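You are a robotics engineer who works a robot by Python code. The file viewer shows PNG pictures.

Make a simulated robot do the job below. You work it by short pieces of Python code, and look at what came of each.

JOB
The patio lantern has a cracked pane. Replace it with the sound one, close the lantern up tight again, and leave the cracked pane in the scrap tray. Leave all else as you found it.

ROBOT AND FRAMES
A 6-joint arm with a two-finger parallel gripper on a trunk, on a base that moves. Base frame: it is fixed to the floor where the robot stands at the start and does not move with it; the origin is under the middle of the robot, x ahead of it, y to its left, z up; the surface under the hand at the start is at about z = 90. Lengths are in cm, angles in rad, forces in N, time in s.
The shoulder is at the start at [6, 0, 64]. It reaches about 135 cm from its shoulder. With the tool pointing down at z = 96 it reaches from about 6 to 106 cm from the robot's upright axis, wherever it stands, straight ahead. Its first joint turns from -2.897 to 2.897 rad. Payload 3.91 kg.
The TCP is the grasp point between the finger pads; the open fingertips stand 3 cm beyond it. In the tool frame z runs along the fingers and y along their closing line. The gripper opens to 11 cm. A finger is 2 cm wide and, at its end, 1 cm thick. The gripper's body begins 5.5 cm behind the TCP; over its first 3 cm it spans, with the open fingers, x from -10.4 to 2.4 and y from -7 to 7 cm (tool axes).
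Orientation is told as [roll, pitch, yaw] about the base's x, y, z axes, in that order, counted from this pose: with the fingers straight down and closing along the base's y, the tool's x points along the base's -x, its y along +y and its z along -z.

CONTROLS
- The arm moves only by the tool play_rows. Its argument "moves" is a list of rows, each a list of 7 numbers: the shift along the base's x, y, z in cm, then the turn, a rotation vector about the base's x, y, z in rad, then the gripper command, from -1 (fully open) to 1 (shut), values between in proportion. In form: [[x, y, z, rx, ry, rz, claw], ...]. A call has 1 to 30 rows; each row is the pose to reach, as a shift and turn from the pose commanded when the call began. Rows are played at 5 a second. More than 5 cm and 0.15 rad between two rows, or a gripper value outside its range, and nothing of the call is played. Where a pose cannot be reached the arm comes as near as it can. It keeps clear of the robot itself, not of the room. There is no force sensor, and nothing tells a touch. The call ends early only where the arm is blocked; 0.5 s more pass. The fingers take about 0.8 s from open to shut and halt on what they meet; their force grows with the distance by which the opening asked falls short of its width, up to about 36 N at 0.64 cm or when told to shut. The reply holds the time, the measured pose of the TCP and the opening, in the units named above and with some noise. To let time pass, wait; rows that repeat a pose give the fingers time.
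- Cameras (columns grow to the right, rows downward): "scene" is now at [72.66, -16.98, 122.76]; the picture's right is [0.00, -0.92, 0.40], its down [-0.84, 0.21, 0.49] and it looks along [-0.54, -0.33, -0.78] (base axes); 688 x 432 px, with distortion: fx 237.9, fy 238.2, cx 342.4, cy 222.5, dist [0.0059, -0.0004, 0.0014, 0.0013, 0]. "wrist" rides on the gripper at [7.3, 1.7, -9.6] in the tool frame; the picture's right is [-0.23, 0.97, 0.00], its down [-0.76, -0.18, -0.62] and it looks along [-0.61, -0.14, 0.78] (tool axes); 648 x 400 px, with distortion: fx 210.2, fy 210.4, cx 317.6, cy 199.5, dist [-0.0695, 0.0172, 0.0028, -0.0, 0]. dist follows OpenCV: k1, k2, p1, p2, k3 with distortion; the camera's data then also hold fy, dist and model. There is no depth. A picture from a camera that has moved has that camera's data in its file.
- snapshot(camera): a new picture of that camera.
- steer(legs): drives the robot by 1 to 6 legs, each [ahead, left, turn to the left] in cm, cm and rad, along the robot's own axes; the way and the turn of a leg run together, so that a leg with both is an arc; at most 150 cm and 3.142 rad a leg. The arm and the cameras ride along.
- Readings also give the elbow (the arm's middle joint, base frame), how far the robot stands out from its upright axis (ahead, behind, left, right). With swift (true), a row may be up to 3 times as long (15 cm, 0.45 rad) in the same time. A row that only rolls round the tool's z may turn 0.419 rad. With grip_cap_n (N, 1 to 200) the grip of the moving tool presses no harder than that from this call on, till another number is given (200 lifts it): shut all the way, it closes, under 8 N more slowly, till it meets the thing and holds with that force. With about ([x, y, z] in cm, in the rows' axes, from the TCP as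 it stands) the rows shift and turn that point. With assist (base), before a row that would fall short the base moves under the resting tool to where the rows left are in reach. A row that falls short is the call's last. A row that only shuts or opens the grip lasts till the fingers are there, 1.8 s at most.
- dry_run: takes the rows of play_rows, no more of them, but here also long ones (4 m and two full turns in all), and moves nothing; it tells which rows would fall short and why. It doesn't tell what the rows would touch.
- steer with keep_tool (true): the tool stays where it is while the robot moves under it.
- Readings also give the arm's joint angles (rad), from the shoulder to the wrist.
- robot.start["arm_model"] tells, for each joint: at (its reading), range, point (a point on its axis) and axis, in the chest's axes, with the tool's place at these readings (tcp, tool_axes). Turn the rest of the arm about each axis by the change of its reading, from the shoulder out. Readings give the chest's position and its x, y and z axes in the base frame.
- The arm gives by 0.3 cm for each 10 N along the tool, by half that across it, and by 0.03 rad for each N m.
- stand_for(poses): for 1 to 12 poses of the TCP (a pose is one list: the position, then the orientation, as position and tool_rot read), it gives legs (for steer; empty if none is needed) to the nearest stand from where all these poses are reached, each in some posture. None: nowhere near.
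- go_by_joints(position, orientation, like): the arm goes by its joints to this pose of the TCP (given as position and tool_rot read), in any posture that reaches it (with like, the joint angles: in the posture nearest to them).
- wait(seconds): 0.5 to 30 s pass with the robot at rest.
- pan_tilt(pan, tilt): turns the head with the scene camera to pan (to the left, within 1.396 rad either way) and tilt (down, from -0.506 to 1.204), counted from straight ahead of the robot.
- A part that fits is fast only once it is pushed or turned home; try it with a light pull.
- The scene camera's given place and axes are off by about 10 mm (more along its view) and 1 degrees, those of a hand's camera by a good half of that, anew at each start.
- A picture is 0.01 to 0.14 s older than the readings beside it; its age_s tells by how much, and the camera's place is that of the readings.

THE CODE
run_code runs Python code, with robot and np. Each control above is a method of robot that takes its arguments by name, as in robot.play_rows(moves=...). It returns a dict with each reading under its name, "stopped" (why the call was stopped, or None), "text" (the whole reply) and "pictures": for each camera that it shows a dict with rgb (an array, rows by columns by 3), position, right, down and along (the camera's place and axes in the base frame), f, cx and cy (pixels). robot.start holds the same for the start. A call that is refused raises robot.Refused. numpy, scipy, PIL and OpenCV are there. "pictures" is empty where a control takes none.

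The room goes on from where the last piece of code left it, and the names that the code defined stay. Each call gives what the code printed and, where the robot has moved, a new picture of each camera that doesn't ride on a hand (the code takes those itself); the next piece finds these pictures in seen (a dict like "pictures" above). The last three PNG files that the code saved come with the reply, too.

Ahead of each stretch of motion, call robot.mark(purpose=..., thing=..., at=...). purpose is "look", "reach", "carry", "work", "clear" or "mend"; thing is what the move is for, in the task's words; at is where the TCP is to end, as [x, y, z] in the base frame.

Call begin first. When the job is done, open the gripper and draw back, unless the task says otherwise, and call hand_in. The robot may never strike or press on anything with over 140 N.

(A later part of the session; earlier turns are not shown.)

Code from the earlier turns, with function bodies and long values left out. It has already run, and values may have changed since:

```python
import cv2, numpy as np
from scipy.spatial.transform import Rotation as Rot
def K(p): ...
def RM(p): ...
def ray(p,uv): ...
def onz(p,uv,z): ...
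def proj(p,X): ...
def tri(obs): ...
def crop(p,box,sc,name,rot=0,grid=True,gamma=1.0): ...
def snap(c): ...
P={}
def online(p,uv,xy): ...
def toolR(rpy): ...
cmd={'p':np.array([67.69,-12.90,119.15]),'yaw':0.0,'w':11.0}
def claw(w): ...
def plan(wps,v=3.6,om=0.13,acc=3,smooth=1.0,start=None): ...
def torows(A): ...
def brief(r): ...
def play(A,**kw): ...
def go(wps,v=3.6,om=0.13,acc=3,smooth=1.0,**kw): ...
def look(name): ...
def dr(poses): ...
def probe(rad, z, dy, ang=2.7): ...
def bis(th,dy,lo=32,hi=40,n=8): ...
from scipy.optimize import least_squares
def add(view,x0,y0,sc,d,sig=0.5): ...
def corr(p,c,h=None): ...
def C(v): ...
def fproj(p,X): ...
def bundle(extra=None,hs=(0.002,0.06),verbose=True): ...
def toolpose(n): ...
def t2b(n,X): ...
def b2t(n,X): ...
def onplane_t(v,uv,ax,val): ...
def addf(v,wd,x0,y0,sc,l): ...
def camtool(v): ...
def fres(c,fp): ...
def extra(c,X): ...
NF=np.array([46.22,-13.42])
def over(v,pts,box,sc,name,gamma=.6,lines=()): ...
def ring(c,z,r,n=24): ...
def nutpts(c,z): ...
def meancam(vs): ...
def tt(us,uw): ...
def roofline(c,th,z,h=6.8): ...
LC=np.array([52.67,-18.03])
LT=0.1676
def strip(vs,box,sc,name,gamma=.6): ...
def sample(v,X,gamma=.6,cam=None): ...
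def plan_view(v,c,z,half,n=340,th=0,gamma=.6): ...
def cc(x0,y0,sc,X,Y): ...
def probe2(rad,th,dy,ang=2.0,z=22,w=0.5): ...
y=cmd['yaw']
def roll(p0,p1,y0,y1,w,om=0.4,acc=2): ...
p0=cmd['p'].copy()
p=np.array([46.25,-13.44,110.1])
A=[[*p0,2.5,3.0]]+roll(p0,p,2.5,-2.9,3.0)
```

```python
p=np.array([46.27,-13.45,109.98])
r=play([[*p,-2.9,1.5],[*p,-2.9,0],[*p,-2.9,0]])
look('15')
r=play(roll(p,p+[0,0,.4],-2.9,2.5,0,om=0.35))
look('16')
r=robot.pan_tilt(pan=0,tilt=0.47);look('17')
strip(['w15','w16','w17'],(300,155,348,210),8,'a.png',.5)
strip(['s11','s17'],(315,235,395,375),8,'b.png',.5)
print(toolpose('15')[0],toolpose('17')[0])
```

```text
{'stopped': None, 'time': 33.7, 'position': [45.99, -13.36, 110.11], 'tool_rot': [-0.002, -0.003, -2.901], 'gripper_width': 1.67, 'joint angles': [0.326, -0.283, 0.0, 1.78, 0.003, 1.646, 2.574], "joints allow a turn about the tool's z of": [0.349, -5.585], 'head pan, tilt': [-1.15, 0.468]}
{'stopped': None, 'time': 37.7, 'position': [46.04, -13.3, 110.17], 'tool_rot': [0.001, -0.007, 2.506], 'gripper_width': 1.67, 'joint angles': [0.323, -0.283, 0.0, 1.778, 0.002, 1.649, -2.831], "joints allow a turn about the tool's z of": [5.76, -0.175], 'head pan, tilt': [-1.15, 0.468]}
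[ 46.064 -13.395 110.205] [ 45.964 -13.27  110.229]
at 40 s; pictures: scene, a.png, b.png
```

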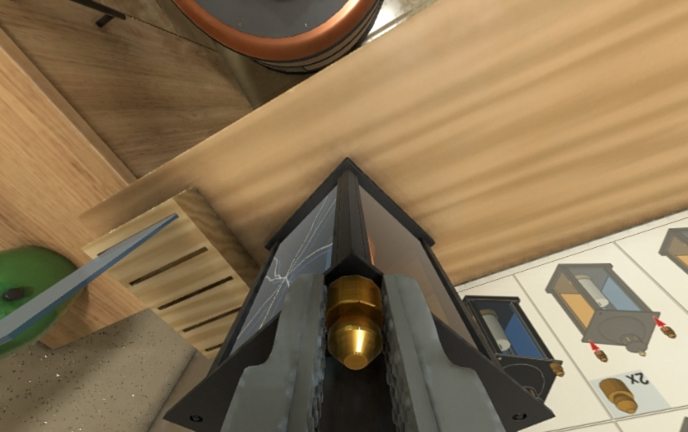

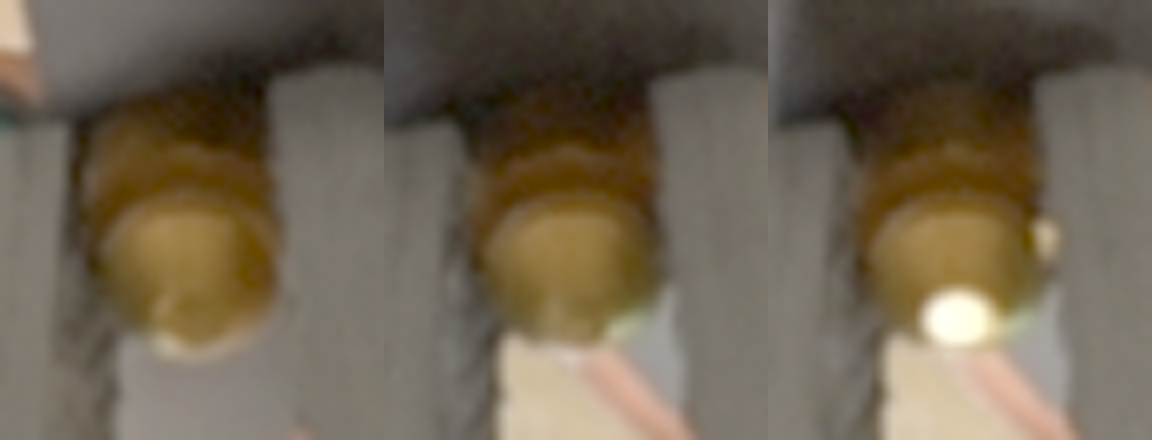

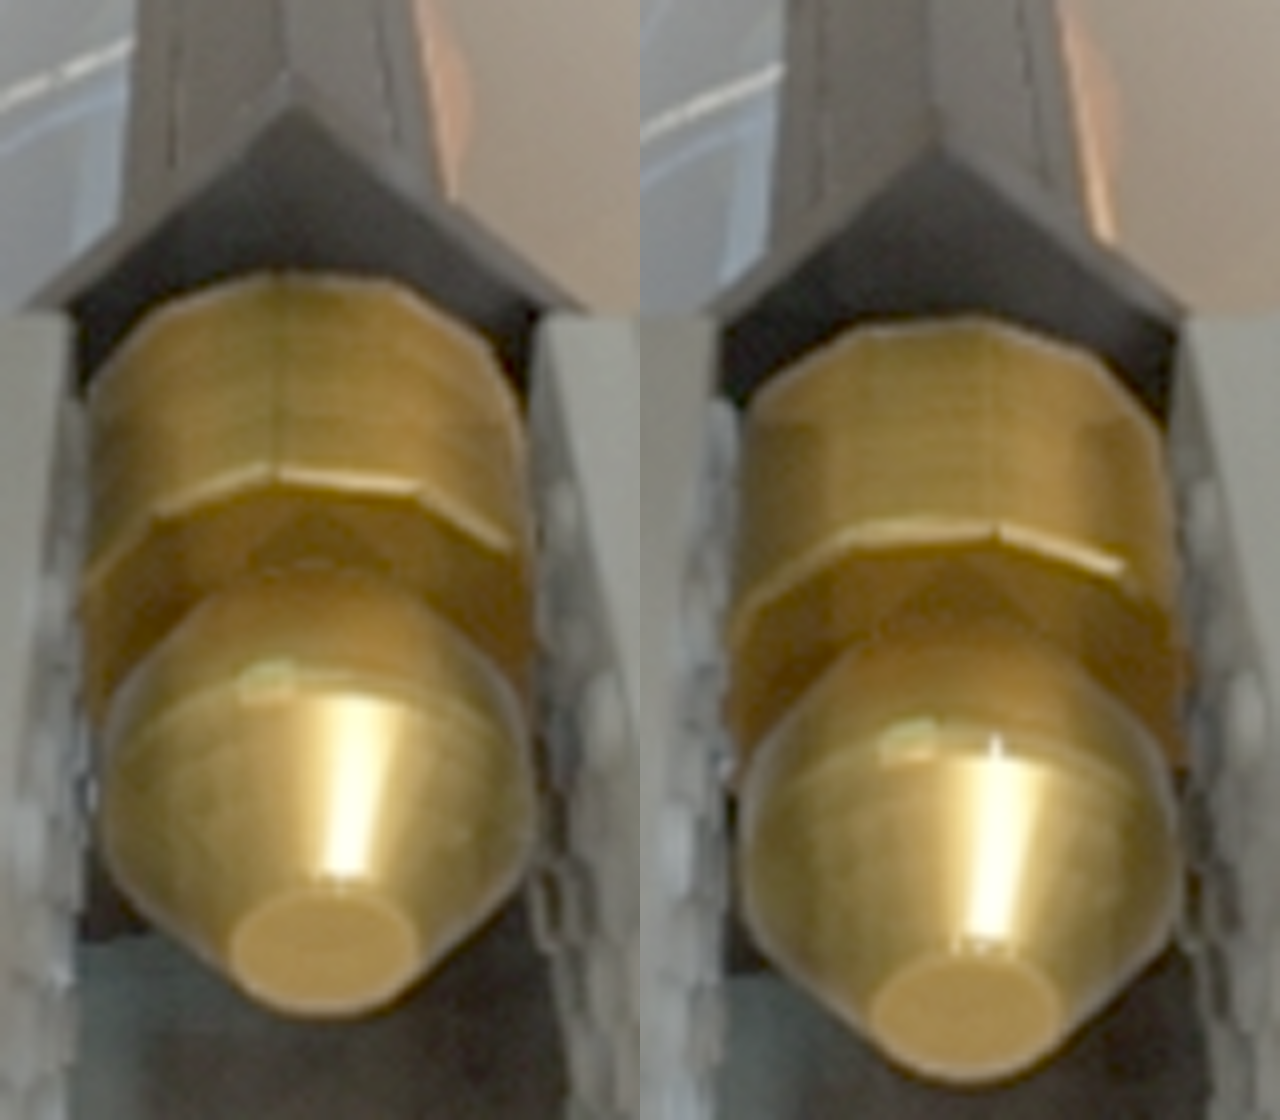

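```python
def gray(v): return cv2.cvtColor(P[v]['rgb'],cv2.COLOR_RGB2GRAY).astype(np.float32)
def track(a,b,uv,h=8,sr=14,guess=(0,0)):
    A=np.sqrt(gray(a));B=np.sqrt(gray(b));u=np.array(uv,float);k=8
    T=cv2.resize(cv2.getRectSubPix(A,(2*h+1,2*h+1),tuple(u)),None,fx=k,fy=k,interpolation=cv2.INTER_CUBIC)
    S=cv2.resize(cv2.getRectSubPix(B,(2*(h+sr)+1,)*2,tuple(u+guess)),None,fx=k,fy=k,interpolation=cv2.INTER_CUBIC)
    m=cv2.matchTemplate(S,T,cv2.TM_CCOEFF_NORMED);_,mx,_,l=cv2.minMaxLoc(m);return u+guess+np.array(l)/k-sr,mx
q=C('s11')
feats={'corner':((351,248),107.0),'pinR':((195,414),107.0),'pinL':((516,411),107.0),'base':((345.5,156),90.3),'crack':((283.5,274),99.0),'bl':((265,244),90.5),'br':((431,240),90.5),'rack':((172,213),93.5),'cR':((164,414),107),'cL':((549,411),107),'sheet':((620,388),97)}
X3={n:onz(q,uv,z) for n,(uv,z) in feats.items()}
for v in ('s12','s13','s17'):
    g=C(v);ob={}
    for n,(uv,z) in feats.items():
        u,mx=track('s11',v,uv,h=7,sr=6,guess=fproj(g,X3[n])[0]-uv)
        if mx>.85: ob[n]=u
    so=least_squares(lambda c:np.concatenate([fproj(corr(g,c),X3[n])[0]-u for n,u in ob.items()]),np.zeros(6),loss='soft_l1',f_scale=.3)
    g2=corr(g,so.x);out=[]
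    for nm,uv,z,h in[('top',(355,353.6),109.25,13),('rim',(352,270),107.0,9)]:
        X=onz(q,uv,z);pr=fproj(g2,X)[0];u,mx=track('s11',v,uv,h=h,sr=6,guess=pr-uv);sens=fproj(g2,X+[0,0,.1])[0]-pr
        out.append((nm,round(mx,2),(u-pr).round(2),round(float((u-pr)[1]/sens[1]*.1),3)))
    print(v,len(ob),np.abs(so.fun).mean().round(2),'cam dz',(g2['position']-q['position']).round(2),out)
```

```text
s12 11 0.13 cam dz [-0.02  0.02  0.21] [('top', 0.99, array([-0.38, -0.38]), -0.011), ('rim', 0.99, array([ 0.25, -0.38]), -0.02)]
s13 11 0.43 cam dz [-0.06  0.07  0.92] [('top', 0.94, array([-0.5 , -1.25]), -0.043), ('rim', 0.97, array([-1.5 , -0.13]), -0.008)]
s17 11 0.31 cam dz [-0.05  0.07 -0.  ] [('top', 1.0, array([-0.38,  3.  ]), 0.079), ('rim', 0.98, array([-0.25,  1.25]), 0.062)]
at 40 s; pictures: none, as the robot has not moved
```

```python
def track2(a,b,uv,guess,h=8):
    A=cv2.GaussianBlur(np.sqrt(gray(a)),(0,0),.7);B=cv2.GaussianBlur(np.sqrt(gray(b)),(0,0),.7)
    T=cv2.getRectSubPix(A,(2*h+1,2*h+1),tuple(map(float,uv)));T=(T-T.mean())/T.std()
    def f(d):
        S=cv2.getRectSubPix(B,(2*h+1,2*h+1),tuple(map(float,np.array(uv)+d)));return ((S-S.mean())/S.std()-T).ravel()
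    so=least_squares(f,np.array(guess,float),diff_step=None,jac=lambda d:np.array([(f(d+e)-f(d-e))/.4 for e in np.eye(2)*.2]).T);return np.array(uv)+so.x,1-np.mean(so.fun**2)/2
more={'fingerL':((323,274),107.3),'fingerR':((382,274),107.3)}
for v in ('s12','s17'):
    g=C(v)
    for n,(uv,z) in {**feats,'top':((355,353.6),109.25),'rim':((352,270),107.0),'tr':((351,293),108.25),'crackend':((257,327),103),'far':((385,14),0),**more}.items():
        X=onz(q,uv,z);pr=fproj(g,X)[0];u0,_=track('s11',v,uv,h=7,sr=7,guess=(0,0));u,mx=track2('s11',v,uv,u0-uv,h=13 if n=='top' else 7)
        print(v,n,round(mx,2),'move',(u-uv).round(2),'vs readings',(u-pr).round(2))
```

```text
s12 corner 0.99 move [-0.36 -2.78] vs readings [-0.07  0.05]
s12 pinR 0.97 move [ 2.54 -3.99] vs readings [0.07 0.28]
s12 pinL 0.98 move [-2.44 -3.75] vs readings [0.17 0.2 ]
s12 base 1.0 move [0.05 0.45] vs readings [-0.1   0.03]
s12 crack 0.97 move [ 0.9  -1.14] vs readings [ 0.09 -0.06]
s12 bl 0.98 move [ 0.99 -0.3 ] vs readings [ 0.18 -0.  ]
s12 br 0.99 move [-0.46 -0.14] vs readings [0.   0.09]
s12 rack 1.0 move [ 1.86 -0.22] vs readings [-0.13 -0.01]
s12 cR 0.99 move [ 3.11 -4.19] vs readings [0.1  0.13]
s12 cL 1.0 move [-2.86 -3.74] vs readings [0.22 0.19]
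s12 sheet 1.0 move [-1.77 -1.41] vs readings [-0.75 -0.68]
s12 top 1.0 move [-0.59 -6.71] vs readings [-0.04  0.16]
s12 rim 0.99 move [ 0.3 -3.3] vs readings [ 0.6  -0.07]
s12 tr 1.0 move [ 0.02 -4.45] vs readings [0.39 0.18]
s12 crackend 1.0 move [ 2.32 -3.91] vs readings [ 1.07 -1.75]
s12 far 1.0 move [0.29 1.23] vs readings [ 0.2  -0.19]
s12 fingerL 0.97 move [-0.51 -1.44] vs readings [-0.99  2.06]
s12 fingerR 0.98 move [ 0.74 -0.73] vs readings [1.87 2.75]
s17 corner 0.98 move [-0.3  4.6] vs readings [-3.72 -0.95]
s17 pinR 0.97 move [1.39 3.93] vs readings [-0.14  0.54]
s17 pinL 0.99 move [3.17 5.51] vs readings [ 0.46 -1.15]
s17 base 1.0 move [1.51 3.1 ] vs readings [-0.82 -0.34]
s17 crack 0.96 move [1.35 3.08] vs readings [-0.59  0.06]
s17 bl 0.96 move [1.9  2.74] vs readings [0.04 0.3 ]
s17 br 0.99 move [1.64 2.85] vs readings [-0.15 -0.7 ]
s17 rack 1.0 move [2.9  2.19] vs readings [-0.12 -0.02]
s17 cR 0.96 move [1.34 3.68] vs readings [-0.31  0.6 ]
s17 cL 1.0 move [3.61 5.7 ] vs readings [ 0.54 -1.3 ]
s17 sheet 1.0 move [3.63 6.65] vs readings [0.04 0.27]
s17 top 1.0 move [0.48 8.06] vs readings [-2.82  1.91]
s17 rim 0.99 move [1.51 5.64] vs readings [-1.66  0.31]
s17 tr 0.94 move [5.5  6.75] vs readings [2.03 0.9 ]
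s17 crackend 1.0 move [1.46 3.51] vs readings [-0.36  0.34]
s17 far 1.0 move [2.45 3.63] vs readings [ 0.13 -0.3 ]
s17 fingerL 0.97 move [1.17 3.6 ] vs readings [-2.2  -1.63]
s17 fingerR 0.96 move [-0.31  3.71] vs readings [-3.46 -1.96]
at 40 s; pictures: none, as the robot has not moved
```

```python
robot.mark(purpose='work',thing='light pull on the front roof nut',at=[*NF,110.7])
y=cmd['yaw'];p=cmd['p'].copy()
r=play([[*(p+[0,0,.2]),y,0],[*(p+[0,0,.35]),y,0]])
look('18')
strip(['s17','s18'],(315,235,395,375),8,'b.png',.5)
print(toolpose('18')[0])
```

```text
{'stopped': None, 'time': 40.3, 'position': [46.27, -13.31, 110.36], 'tool_rot': [0.004, -0.005, 2.504], 'gripper_width': 1.67, 'joint angles': [0.321, -0.281, 0.0, 1.773, -0.002, 1.651, -2.826], "joints allow a turn about the tool's z of": [5.76, -0.175], 'head pan, tilt': [-0.002, 0.468]}
[ 46.154 -13.338 110.459]
at 40 s; pictures: scene, b.png
```

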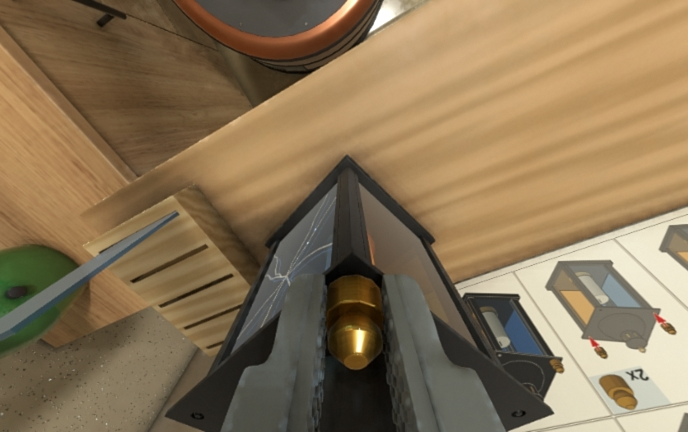

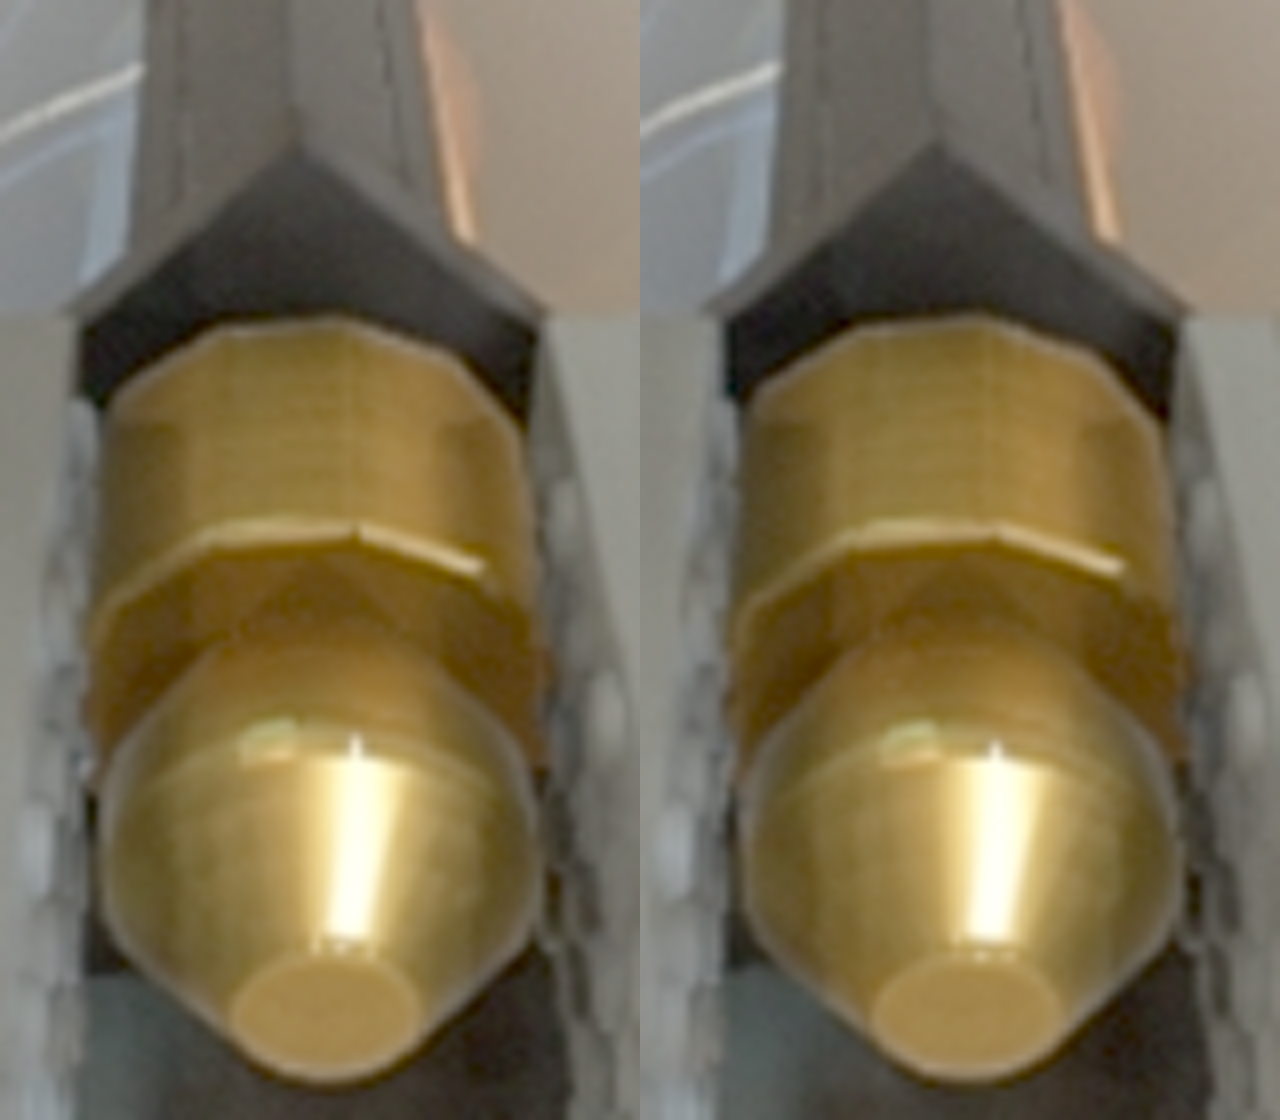

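```python
q=C('s17');g=C('s18')
for n,(uv,z) in {**feats,'top':((355,361),109.25),'rim':((353,275),107.0),'far':((387,17),0),'board':((81,216),89.4),'sheet2':((464,283),90.3)}.items():
    X=onz(q,uv,z);pr=fproj(g,X)[0];u0,_=track('s17','s18',uv,h=9,sr=7);u,mx=track2('s17','s18',uv,u0-uv,h=10)
    print(n,round(mx,2),'move',(u-uv).round(2),'vs readings',(u-pr).round(2))
```

```text
corner 0.99 move [ 0.11 -0.21] vs readings [2.85 7.5 ]
pinR 0.98 move [ 1.5 -2.5] vs readings [1.14 3.82]
pinL 0.99 move [-0.97 -2.82] vs readings [0.9 3.5]
base 1.0 move [-0.28 -2.1 ] vs readings [0.18 0.54]
crack 0.98 move [ 0.62 -1.23] vs readings [0.84 2.24]
bl 0.99 move [ 0.28 -2.23] vs readings [0.09 0.09]
br 1.0 move [ 0.1  -2.33] vs readings [0.3  0.34]
rack 1.0 move [ 0.47 -2.32] vs readings [-0.04  0.1 ]
cR 0.99 move [ 2.08 -2.36] vs readings [1.36 3.98]
cL 1.0 move [-0.97 -2.91] vs readings [0.95 3.41]
sheet 1.0 move [-0.1  -3.65] vs readings [-0.5 -0.7]
top 1.0 move [ 0.08 -0.01] vs readings [ 3.28 10.27]
rim 1.0 move [ 0.11 -0.16] vs readings [2.59 7.35]
far 0.97 move [-0.11 -1.15] vs readings [-0.31  0.41]
board 0.99 move [ 1.5  -1.56] vs readings [0.07 0.25]
sheet2 0.98 move [-0.07 -2.48] vs readings [-0.08  0.1 ]
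at 40 s; pictures: none, as the robot has not moved
```

```python
robot.mark(purpose='work',thing='unscrew the front roof nut',at=[*NF,110.7])
r=robot.pan_tilt(pan=-1.15,tilt=0.47)
def regrip(xy,zg,y_from,y_to,wo=3.0):
    p0=cmd['p'].copy();p=np.array([*xy,zg]);pm=np.array([*xy,zg+0.15])
    return [[*pm,y_from,0],[*pm,y_from,wo]]+roll(pm,p,y_from,y_to,wo)+[[*p,y_to,0],[*p,y_to,0]]
r=play(regrip((46.27,-13.42),110.05,2.5,-2.9))
look('19');p=cmd['p'].copy()
r=play(roll(p,p+[0,0,.3],-2.9,2.5,0,om=0.38)+[[*(p+[0,0,.55]),2.5,0],[*(p+[0,0,.75]),2.5,0]])
look('20')
over('w20',nutpts(NF,107.0),(100,0,560,280),3,'a.png',lines=[roofline(LC,LT,107.0)])
strip(['w16','w19','w20'],(300,155,348,210),8,'b.png',.5)
print(toolpose('19')[0],toolpose('20')[0])
```

```text
{'stopped': None, 'time': 46.8, 'position': [46.18, -13.43, 110.32], 'tool_rot': [0.003, 0.0, -2.901], 'gripper_width': 1.67, 'joint angles': [0.321, -0.284, 0.0, 1.782, -0.002, 1.641, 2.58], "joints allow a turn about the tool's z of": [0.349, -5.585], 'head pan, tilt': [-1.148, 0.468]}
{'stopped': None, 'time': 51.0, 'position': [46.14, -13.39, 110.34], 'tool_rot': [-0.002, 0.004, 2.495], 'gripper_width': 1.67, 'joint angles': [0.325, -0.286, 0.0, 1.778, 0.002, 1.642, -2.819], "joints allow a turn about the tool's z of": [5.76, -0.175], 'head pan, tilt': [-1.148, 0.468]}
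[ 46.026 -13.361 110.095] [ 46.087 -13.287 110.25 ]
at 51 s; pictures: scene, a.png, b.png
```

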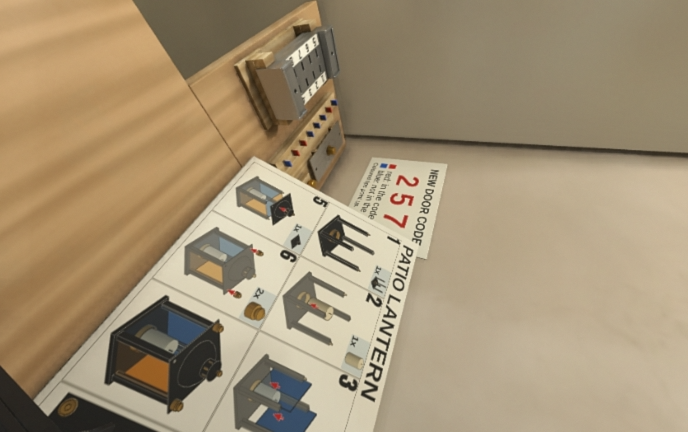

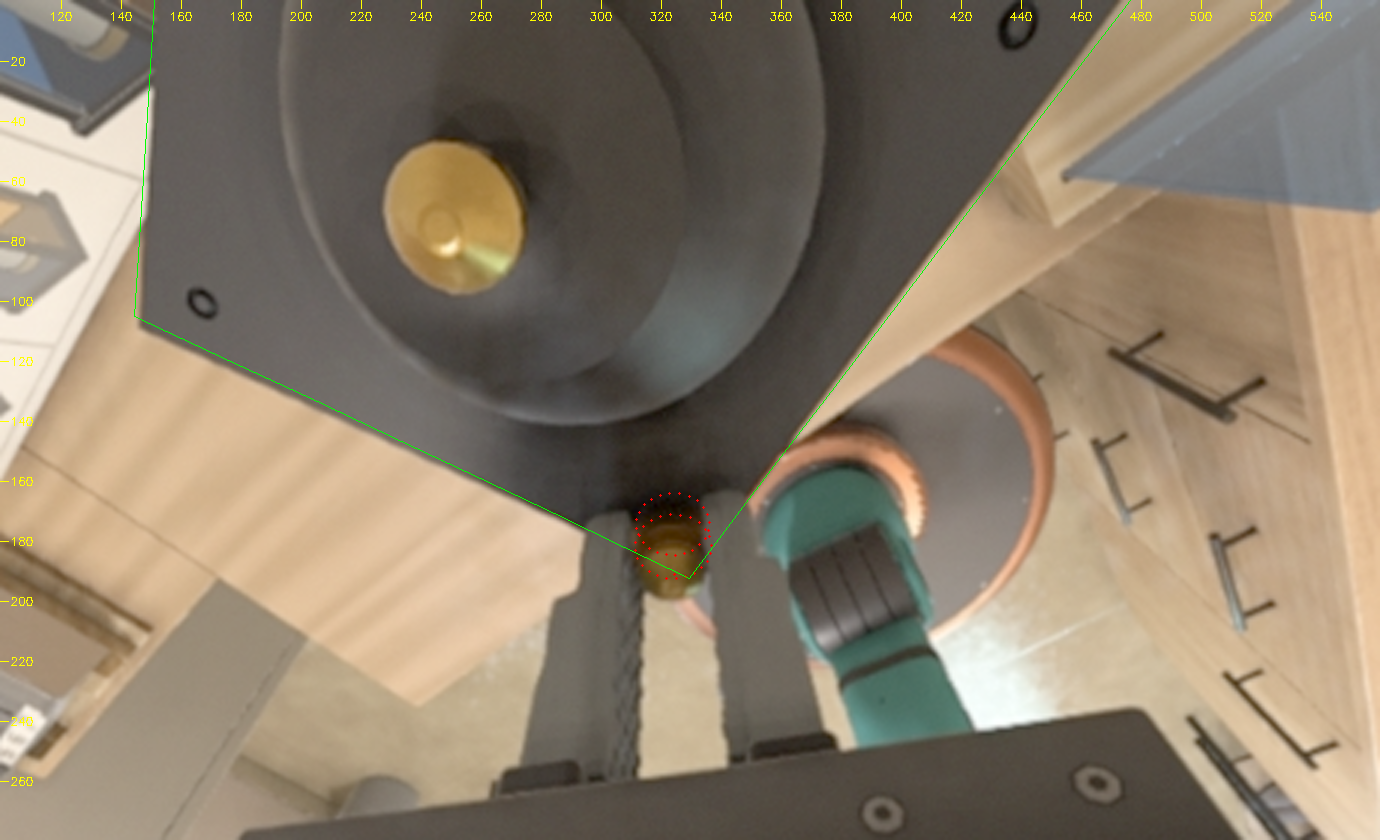

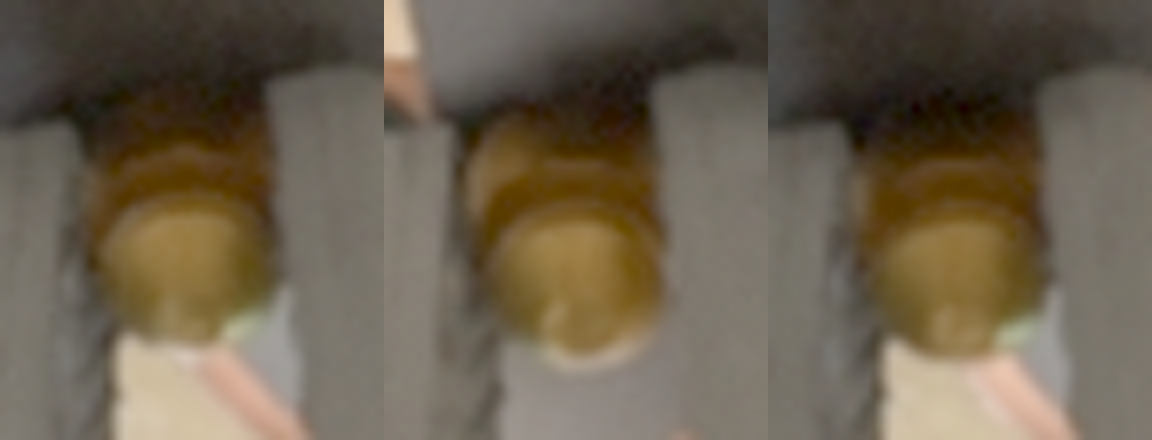

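```python
robot.mark(purpose='work',thing='unscrew the front roof nut',at=[*NF,110.8])
r=play(regrip((46.25,-13.40),110.1,2.5,-2.9))
look('21');p=cmd['p'].copy()
r=play(roll(p,p+[0,0,.25],-2.9,2.5,0,om=0.38)+[[*(p+[0,0,.5]),2.5,0],[*(p+[0,0,.75]),2.5,0]])
look('22')
r=robot.pan_tilt(pan=0,tilt=0.47);look('23')
strip(['s18','s23'],(315,225,395,385),7,'a.png',.5)
strip(['w20','w21','w22'],(300,155,348,210),8,'b.png',.5)
print(toolpose('21')[0],toolpose('22')[0])
```

```text
{'stopped': None, 'time': 55.7, 'position': [46.12, -13.35, 110.31], 'tool_rot': [0.007, -0.001, -2.901], 'gripper_width': 1.67, 'joint angles': [0.319, -0.284, 0.0, 1.78, -0.005, 1.642, 2.58], "joints allow a turn about the tool's z of": [0.349, -5.585], 'head pan, tilt': [-1.148, 0.468]}
{'stopped': None, 'time': 59.6, 'position': [46.15, -13.36, 110.47], 'tool_rot': [-0.002, -0.001, 2.503], 'gripper_width': 1.67, 'joint angles': [0.325, -0.284, 0.0, 1.778, 0.002, 1.646, -2.826], "joints allow a turn about the tool's z of": [5.76, -0.175], 'head pan, tilt': [-1.148, 0.468]}
[ 46.079 -13.38  110.188] [ 46.162 -13.38  110.332]
at 61 s; pictures: scene, a.png, b.png
```

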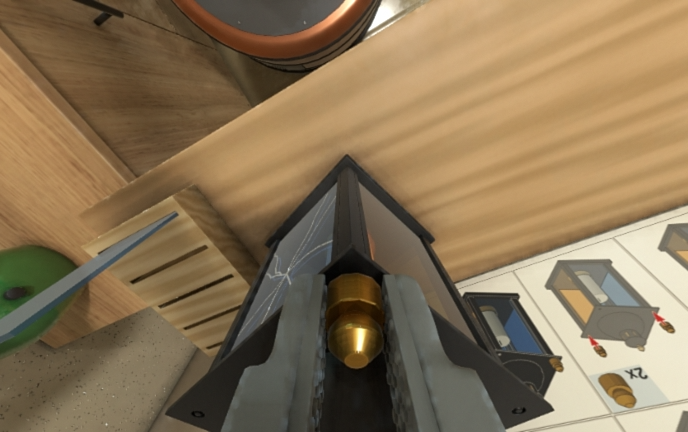

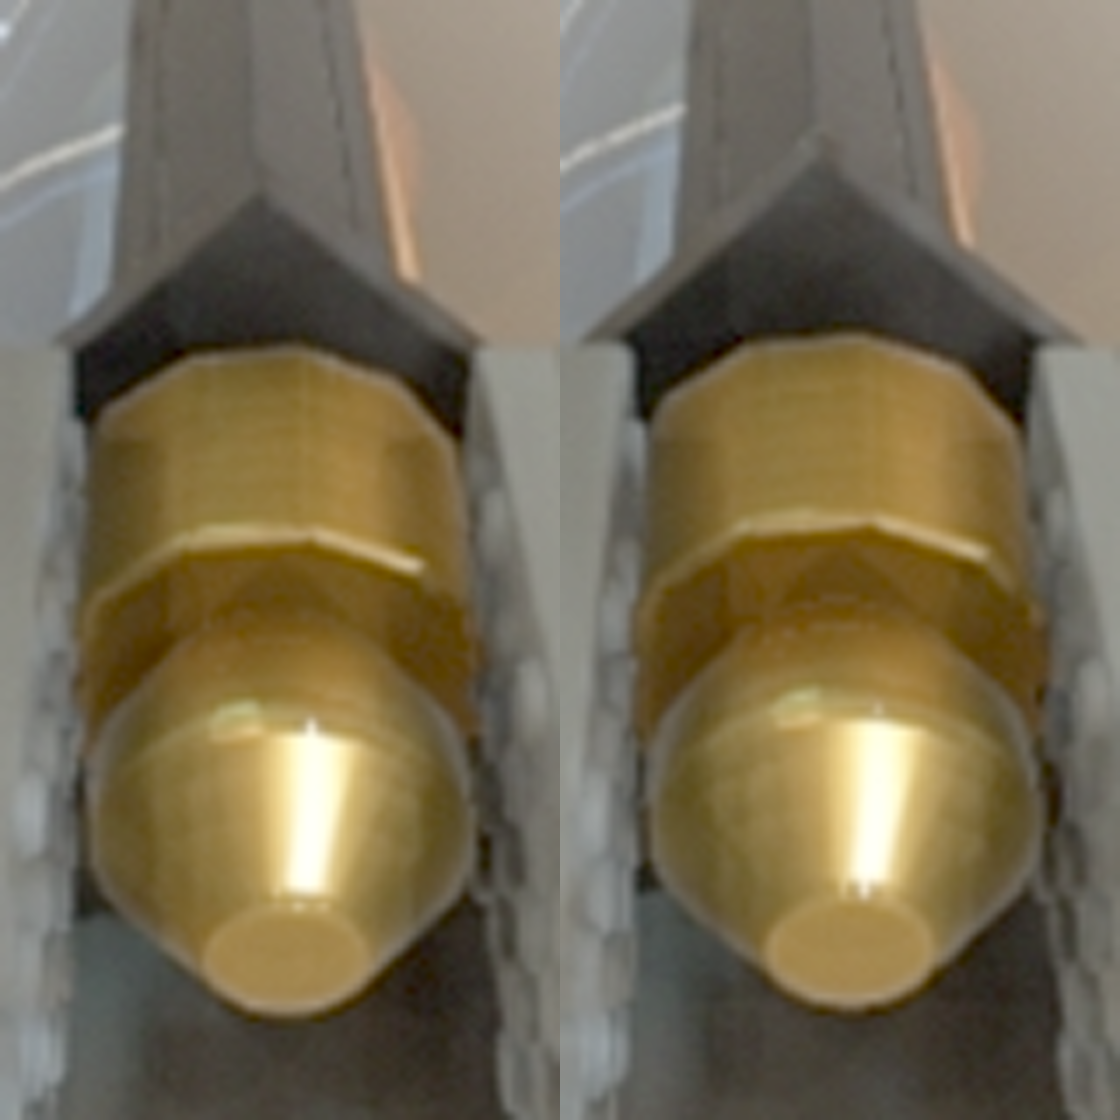

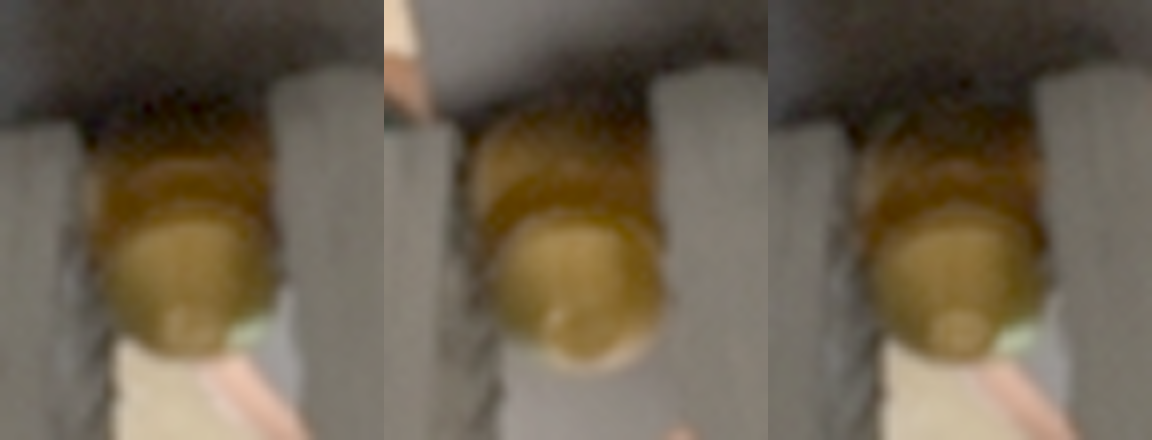

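```python
robot.mark(purpose='work',thing='unscrew the front roof nut',at=[*NF,111])
r=robot.pan_tilt(pan=-1.15,tilt=0.47)
YA,YB=-3.2,2.58
turnsF=[5.4,5.4,5.4,5.4]
def unscrew(xy,zg,tag,ya=YA,yb=YB):
    r=play(regrip(xy,zg,cmd['yaw'],ya));z0=r['position'][2];look(tag+'a');p=cmd['p'].copy()
    r=play(roll(p,p+[0,0,.25],ya,yb,0,om=0.4)+[[*(p+[0,0,.55]),yb,0],[*(p+[0,0,.8]),yb,0]]);look(tag+'b')
    d=cmd['p'][2]-(r['position'][2]+toolpose(tag+'b')[0][2])/2
    print('deficit',round(d,2),toolpose(tag+'a')[0],toolpose(tag+'b')[0]);return d
tags=[]
for i,zg in enumerate((110.15,110.22)):
    t='24_%d'%i;d=unscrew((46.25,-13.40),zg,t);turnsF.append(YB-YA);tags.append(t)
    if d<0.33: break
strip(['w22']+['w'+t+k for t in tags for k in 'ab'],(300,155,348,210),5,'b.png',.5)
over('w'+t+'b',nutpts(NF,107.0),(100,0,560,280),3,'a.png',lines=[roofline(LC,LT,107.0)])
```

```text
{'stopped': None, 'time': 68.0, 'position': [46.12, -13.33, 110.44], 'tool_rot': [0.0, -0.006, 3.085], 'gripper_width': 1.73, 'joint angles': [0.323, -0.281, 0.0, 1.777, 0.0, 1.649, 2.876], "joints allow a turn about the tool's z of": [0.0, -5.76], 'head pan, tilt': [-1.15, 0.468]}
{'stopped': None, 'time': 72.0, 'position': [46.1, -13.35, 111.12], 'tool_rot': [0.004, 0.003, 2.581], 'gripper_width': 1.67, 'joint angles': [0.319, -0.281, 0.0, 1.763, -0.005, 1.658, -2.901], "joints allow a turn about the tool's z of": [5.76, 0.0], 'head pan, tilt': [-1.15, 0.468]}
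deficit -0.12 [ 46.074 -13.361 110.265] [ 45.958 -13.299 111.011]
at 72 s; pictures: scene, b.png, a.png
```

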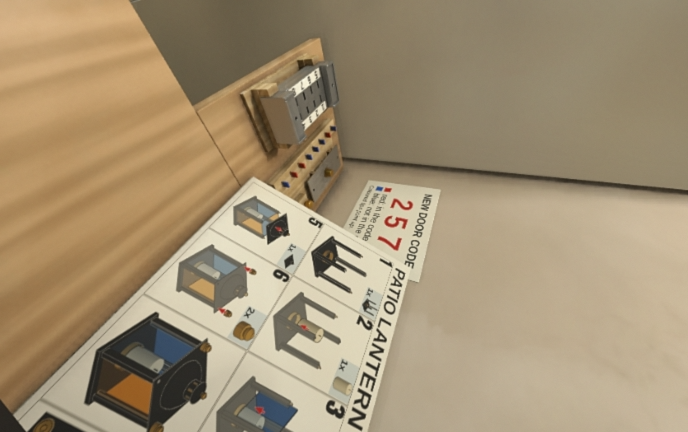

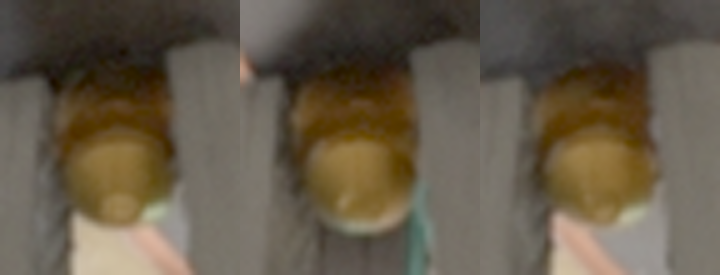

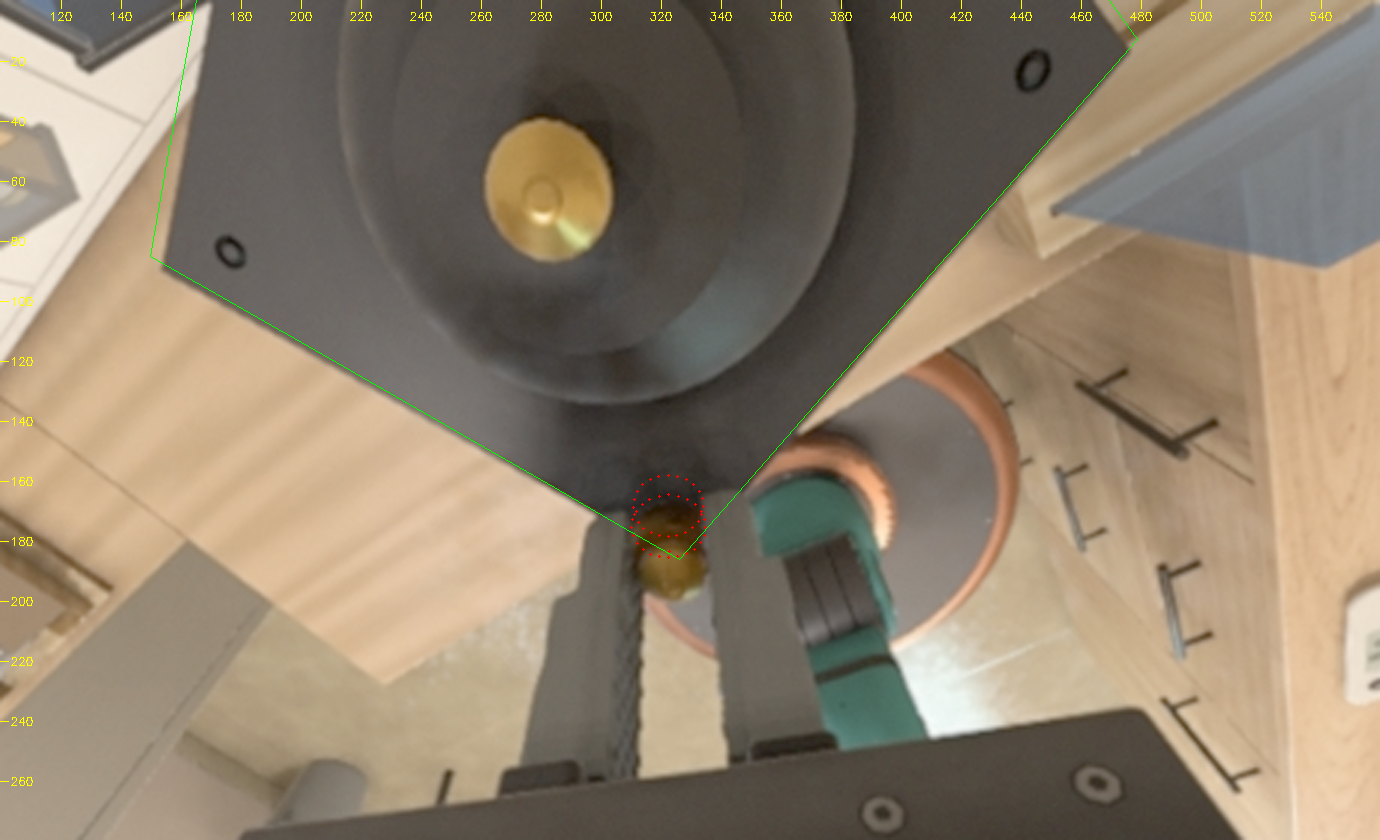

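```python
r=robot.pan_tilt(pan=0,tilt=0.47);look('25')
N1=np.array([45.8,-0.5])
robot.mark(purpose='carry',thing='front roof nut',at=[*N1,92.6])
r=go([(46.2,-13.3,114,2.55,0),(46,-6,113,1.9,0),(*N1,106,1.0,0),(*N1,95.5,0.2,0)],om=0.145)
look('26')
crop(P['s25'],(290,200,420,390),5,'a.png',gamma=.5)
crop(P['s26'],(0,0,688,432),2,'b.png');crop(P['w26'],(0,0,648,400),2,'c.png')
```

```text
{'stopped': None, 'time': 78.2, 'position': [45.77, -0.39, 95.64], 'tool_rot': [0.002, 0.002, 0.197], 'gripper_width': 1.67, 'joint angles': [0.01, -0.333, 0.0, 2.084, 0.002, 1.395, -0.209], "joints allow a turn about the tool's z of": [3.142, -2.793], 'head pan, tilt': [0.0, 0.468]}
at 78 s; pictures: scene, a.png, b.png, c.png
```

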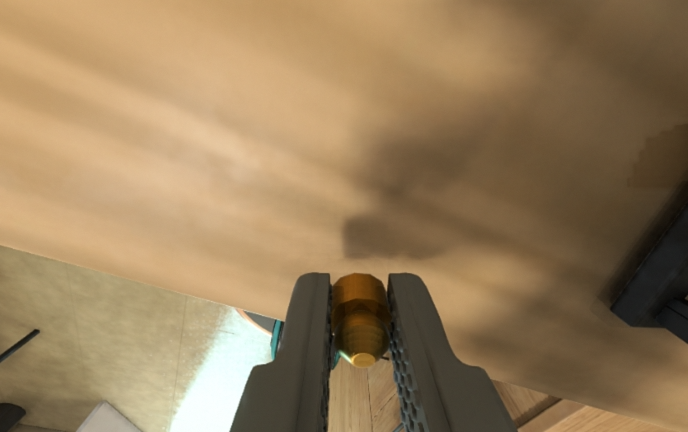

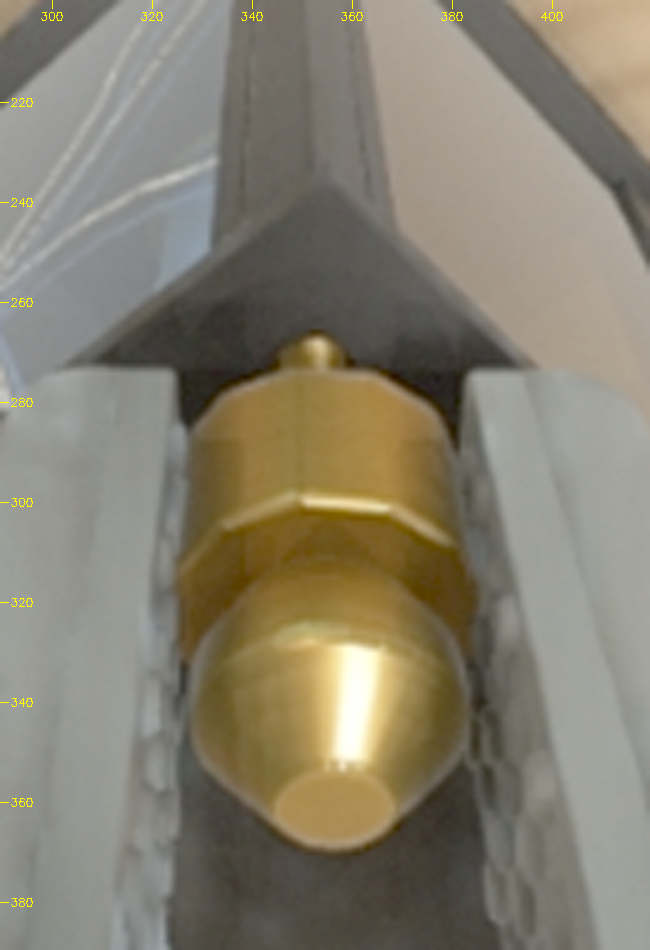

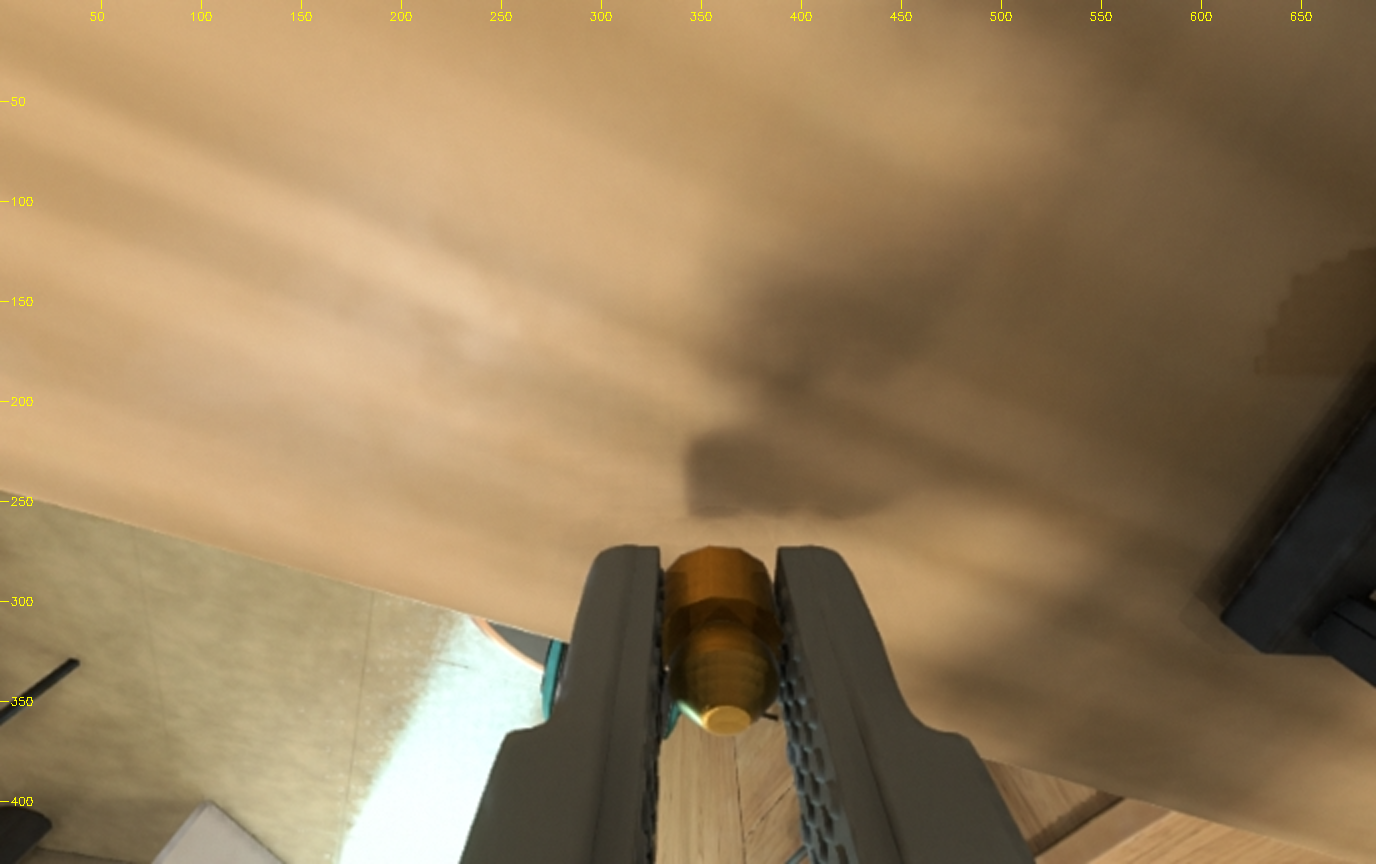

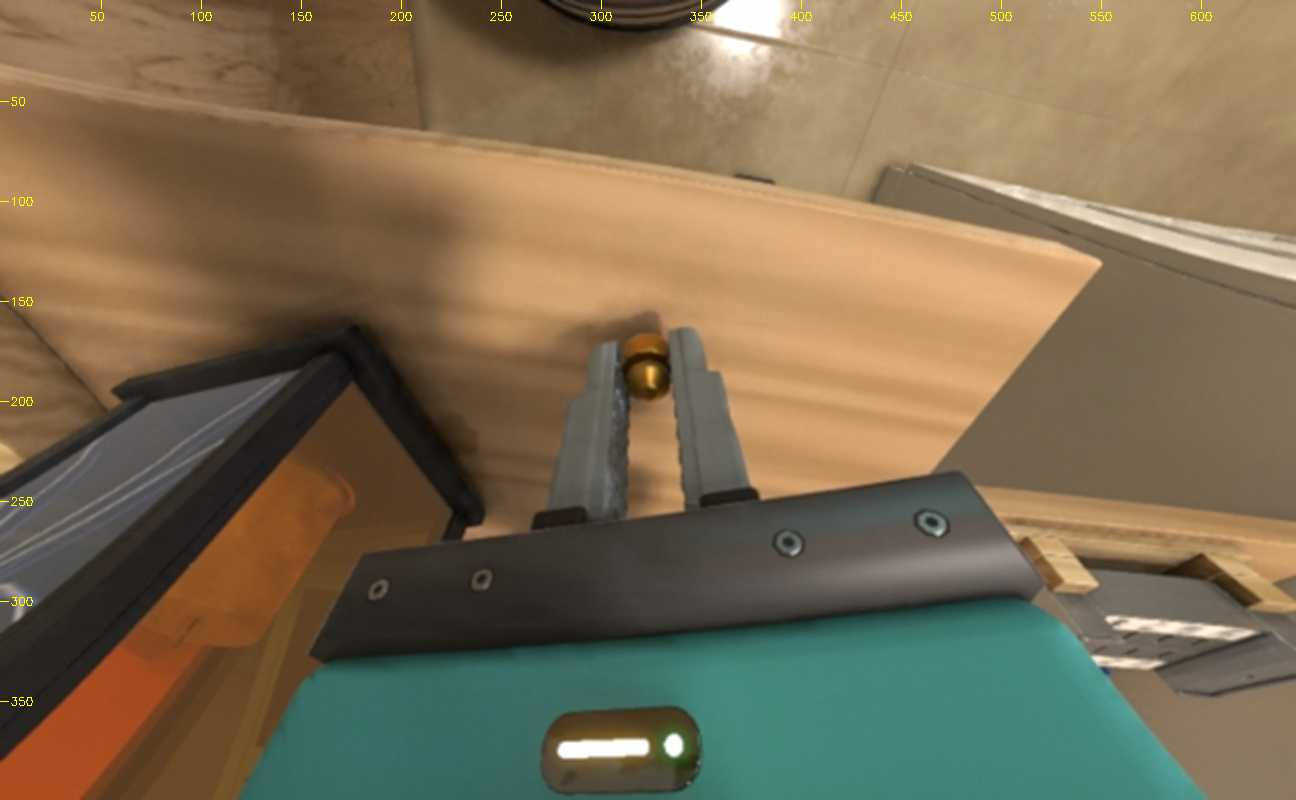

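```python
def headfix(v,dp,dt):
    # turn the scene camera about the head's pan/tilt axes (play in the head)
    q=C(v);p,R=toolpose(v[1:]);piv=p+R@np.array([-7.5,0,-13.2])
    Q=(Rot.from_rotvec(R[:,0]*dp)*Rot.from_rotvec(R[:,1]*dt)).as_matrix()
    q['position']=piv+Q@(q['position']-piv)
    for k in('right','down','along'): q[k]=Q@q[k]
    return q
print(tri([(C('s26'),(611,310)),(C('w26'),(178,162))]))
for z in (89.0,89.3,89.6,89.9):
    a=np.array([onz(C('s26'),u,z) for u in[(0,245),(280,319),(688,427)]]);b=np.array([onz(C('w26'),u,z) for u in[(213,69.5),(440,106),(550,131)]])
    c=np.array([onz(C('s2'),u,z) for u in[(38,171),(280,183)]])
    f=lambda X:np.polyval(np.polyfit(X[:,1],X[:,0],1),[-5,0,5]).round(2)
    print(z,f(a),f(b),f(c))
crop(P['w26'],(140,50,570,200),3,'a.png')
```

```text
(array([ 45.172, -12.538,  90.539]), [0.02, 0.02])
89.0 [38.34 39.18 40.02] [39.33 40.27 41.21] [38.79 39.71 40.62]
89.3 [38.71 39.55 40.39] [39.28 40.22 41.16] [38.92 39.84 40.75]
89.6 [39.08 39.92 40.76] [39.23 40.17 41.11] [39.05 39.96 40.88]
89.9 [39.46 40.3  41.14] [39.18 40.12 41.06] [39.18 40.09 41.  ]
at 78 s; pictures: a.png
```

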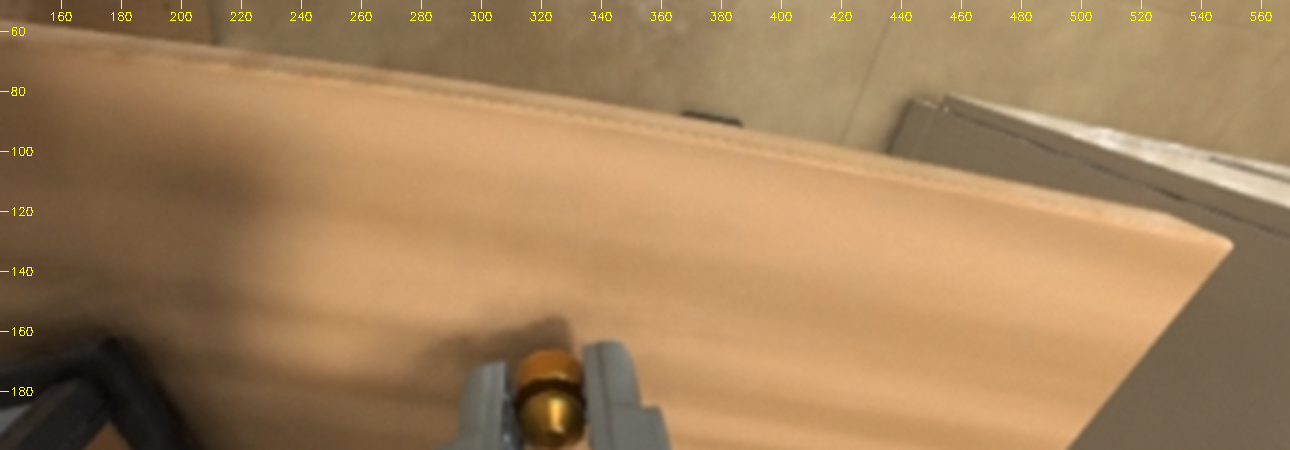

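```python
r=go([(*N1,92.55,0.2,0)],v=1.0,acc=2)
look('27');print(toolpose('27')[0])
strip(['s26','s27'],(270,220,450,390),4,'a.png',.6)
strip(['w26','w27'],(280,140,370,220),7,'b.png',.6)
```

```text
{'stopped': None, 'time': 79.2, 'position': [45.75, -0.42, 93.09], 'tool_rot': [0.0, 0.0, 0.199], 'gripper_width': 1.67, 'joint angles': [0.01, -0.33, 0.0, 2.129, 0.0, 1.342, -0.208], "joints allow a turn about the tool's z of": [3.142, -2.793], 'head pan, tilt': [0.0, 0.468]}
[45.698 -0.426 93.078]
at 79 s; pictures: scene, a.png, b.png
```

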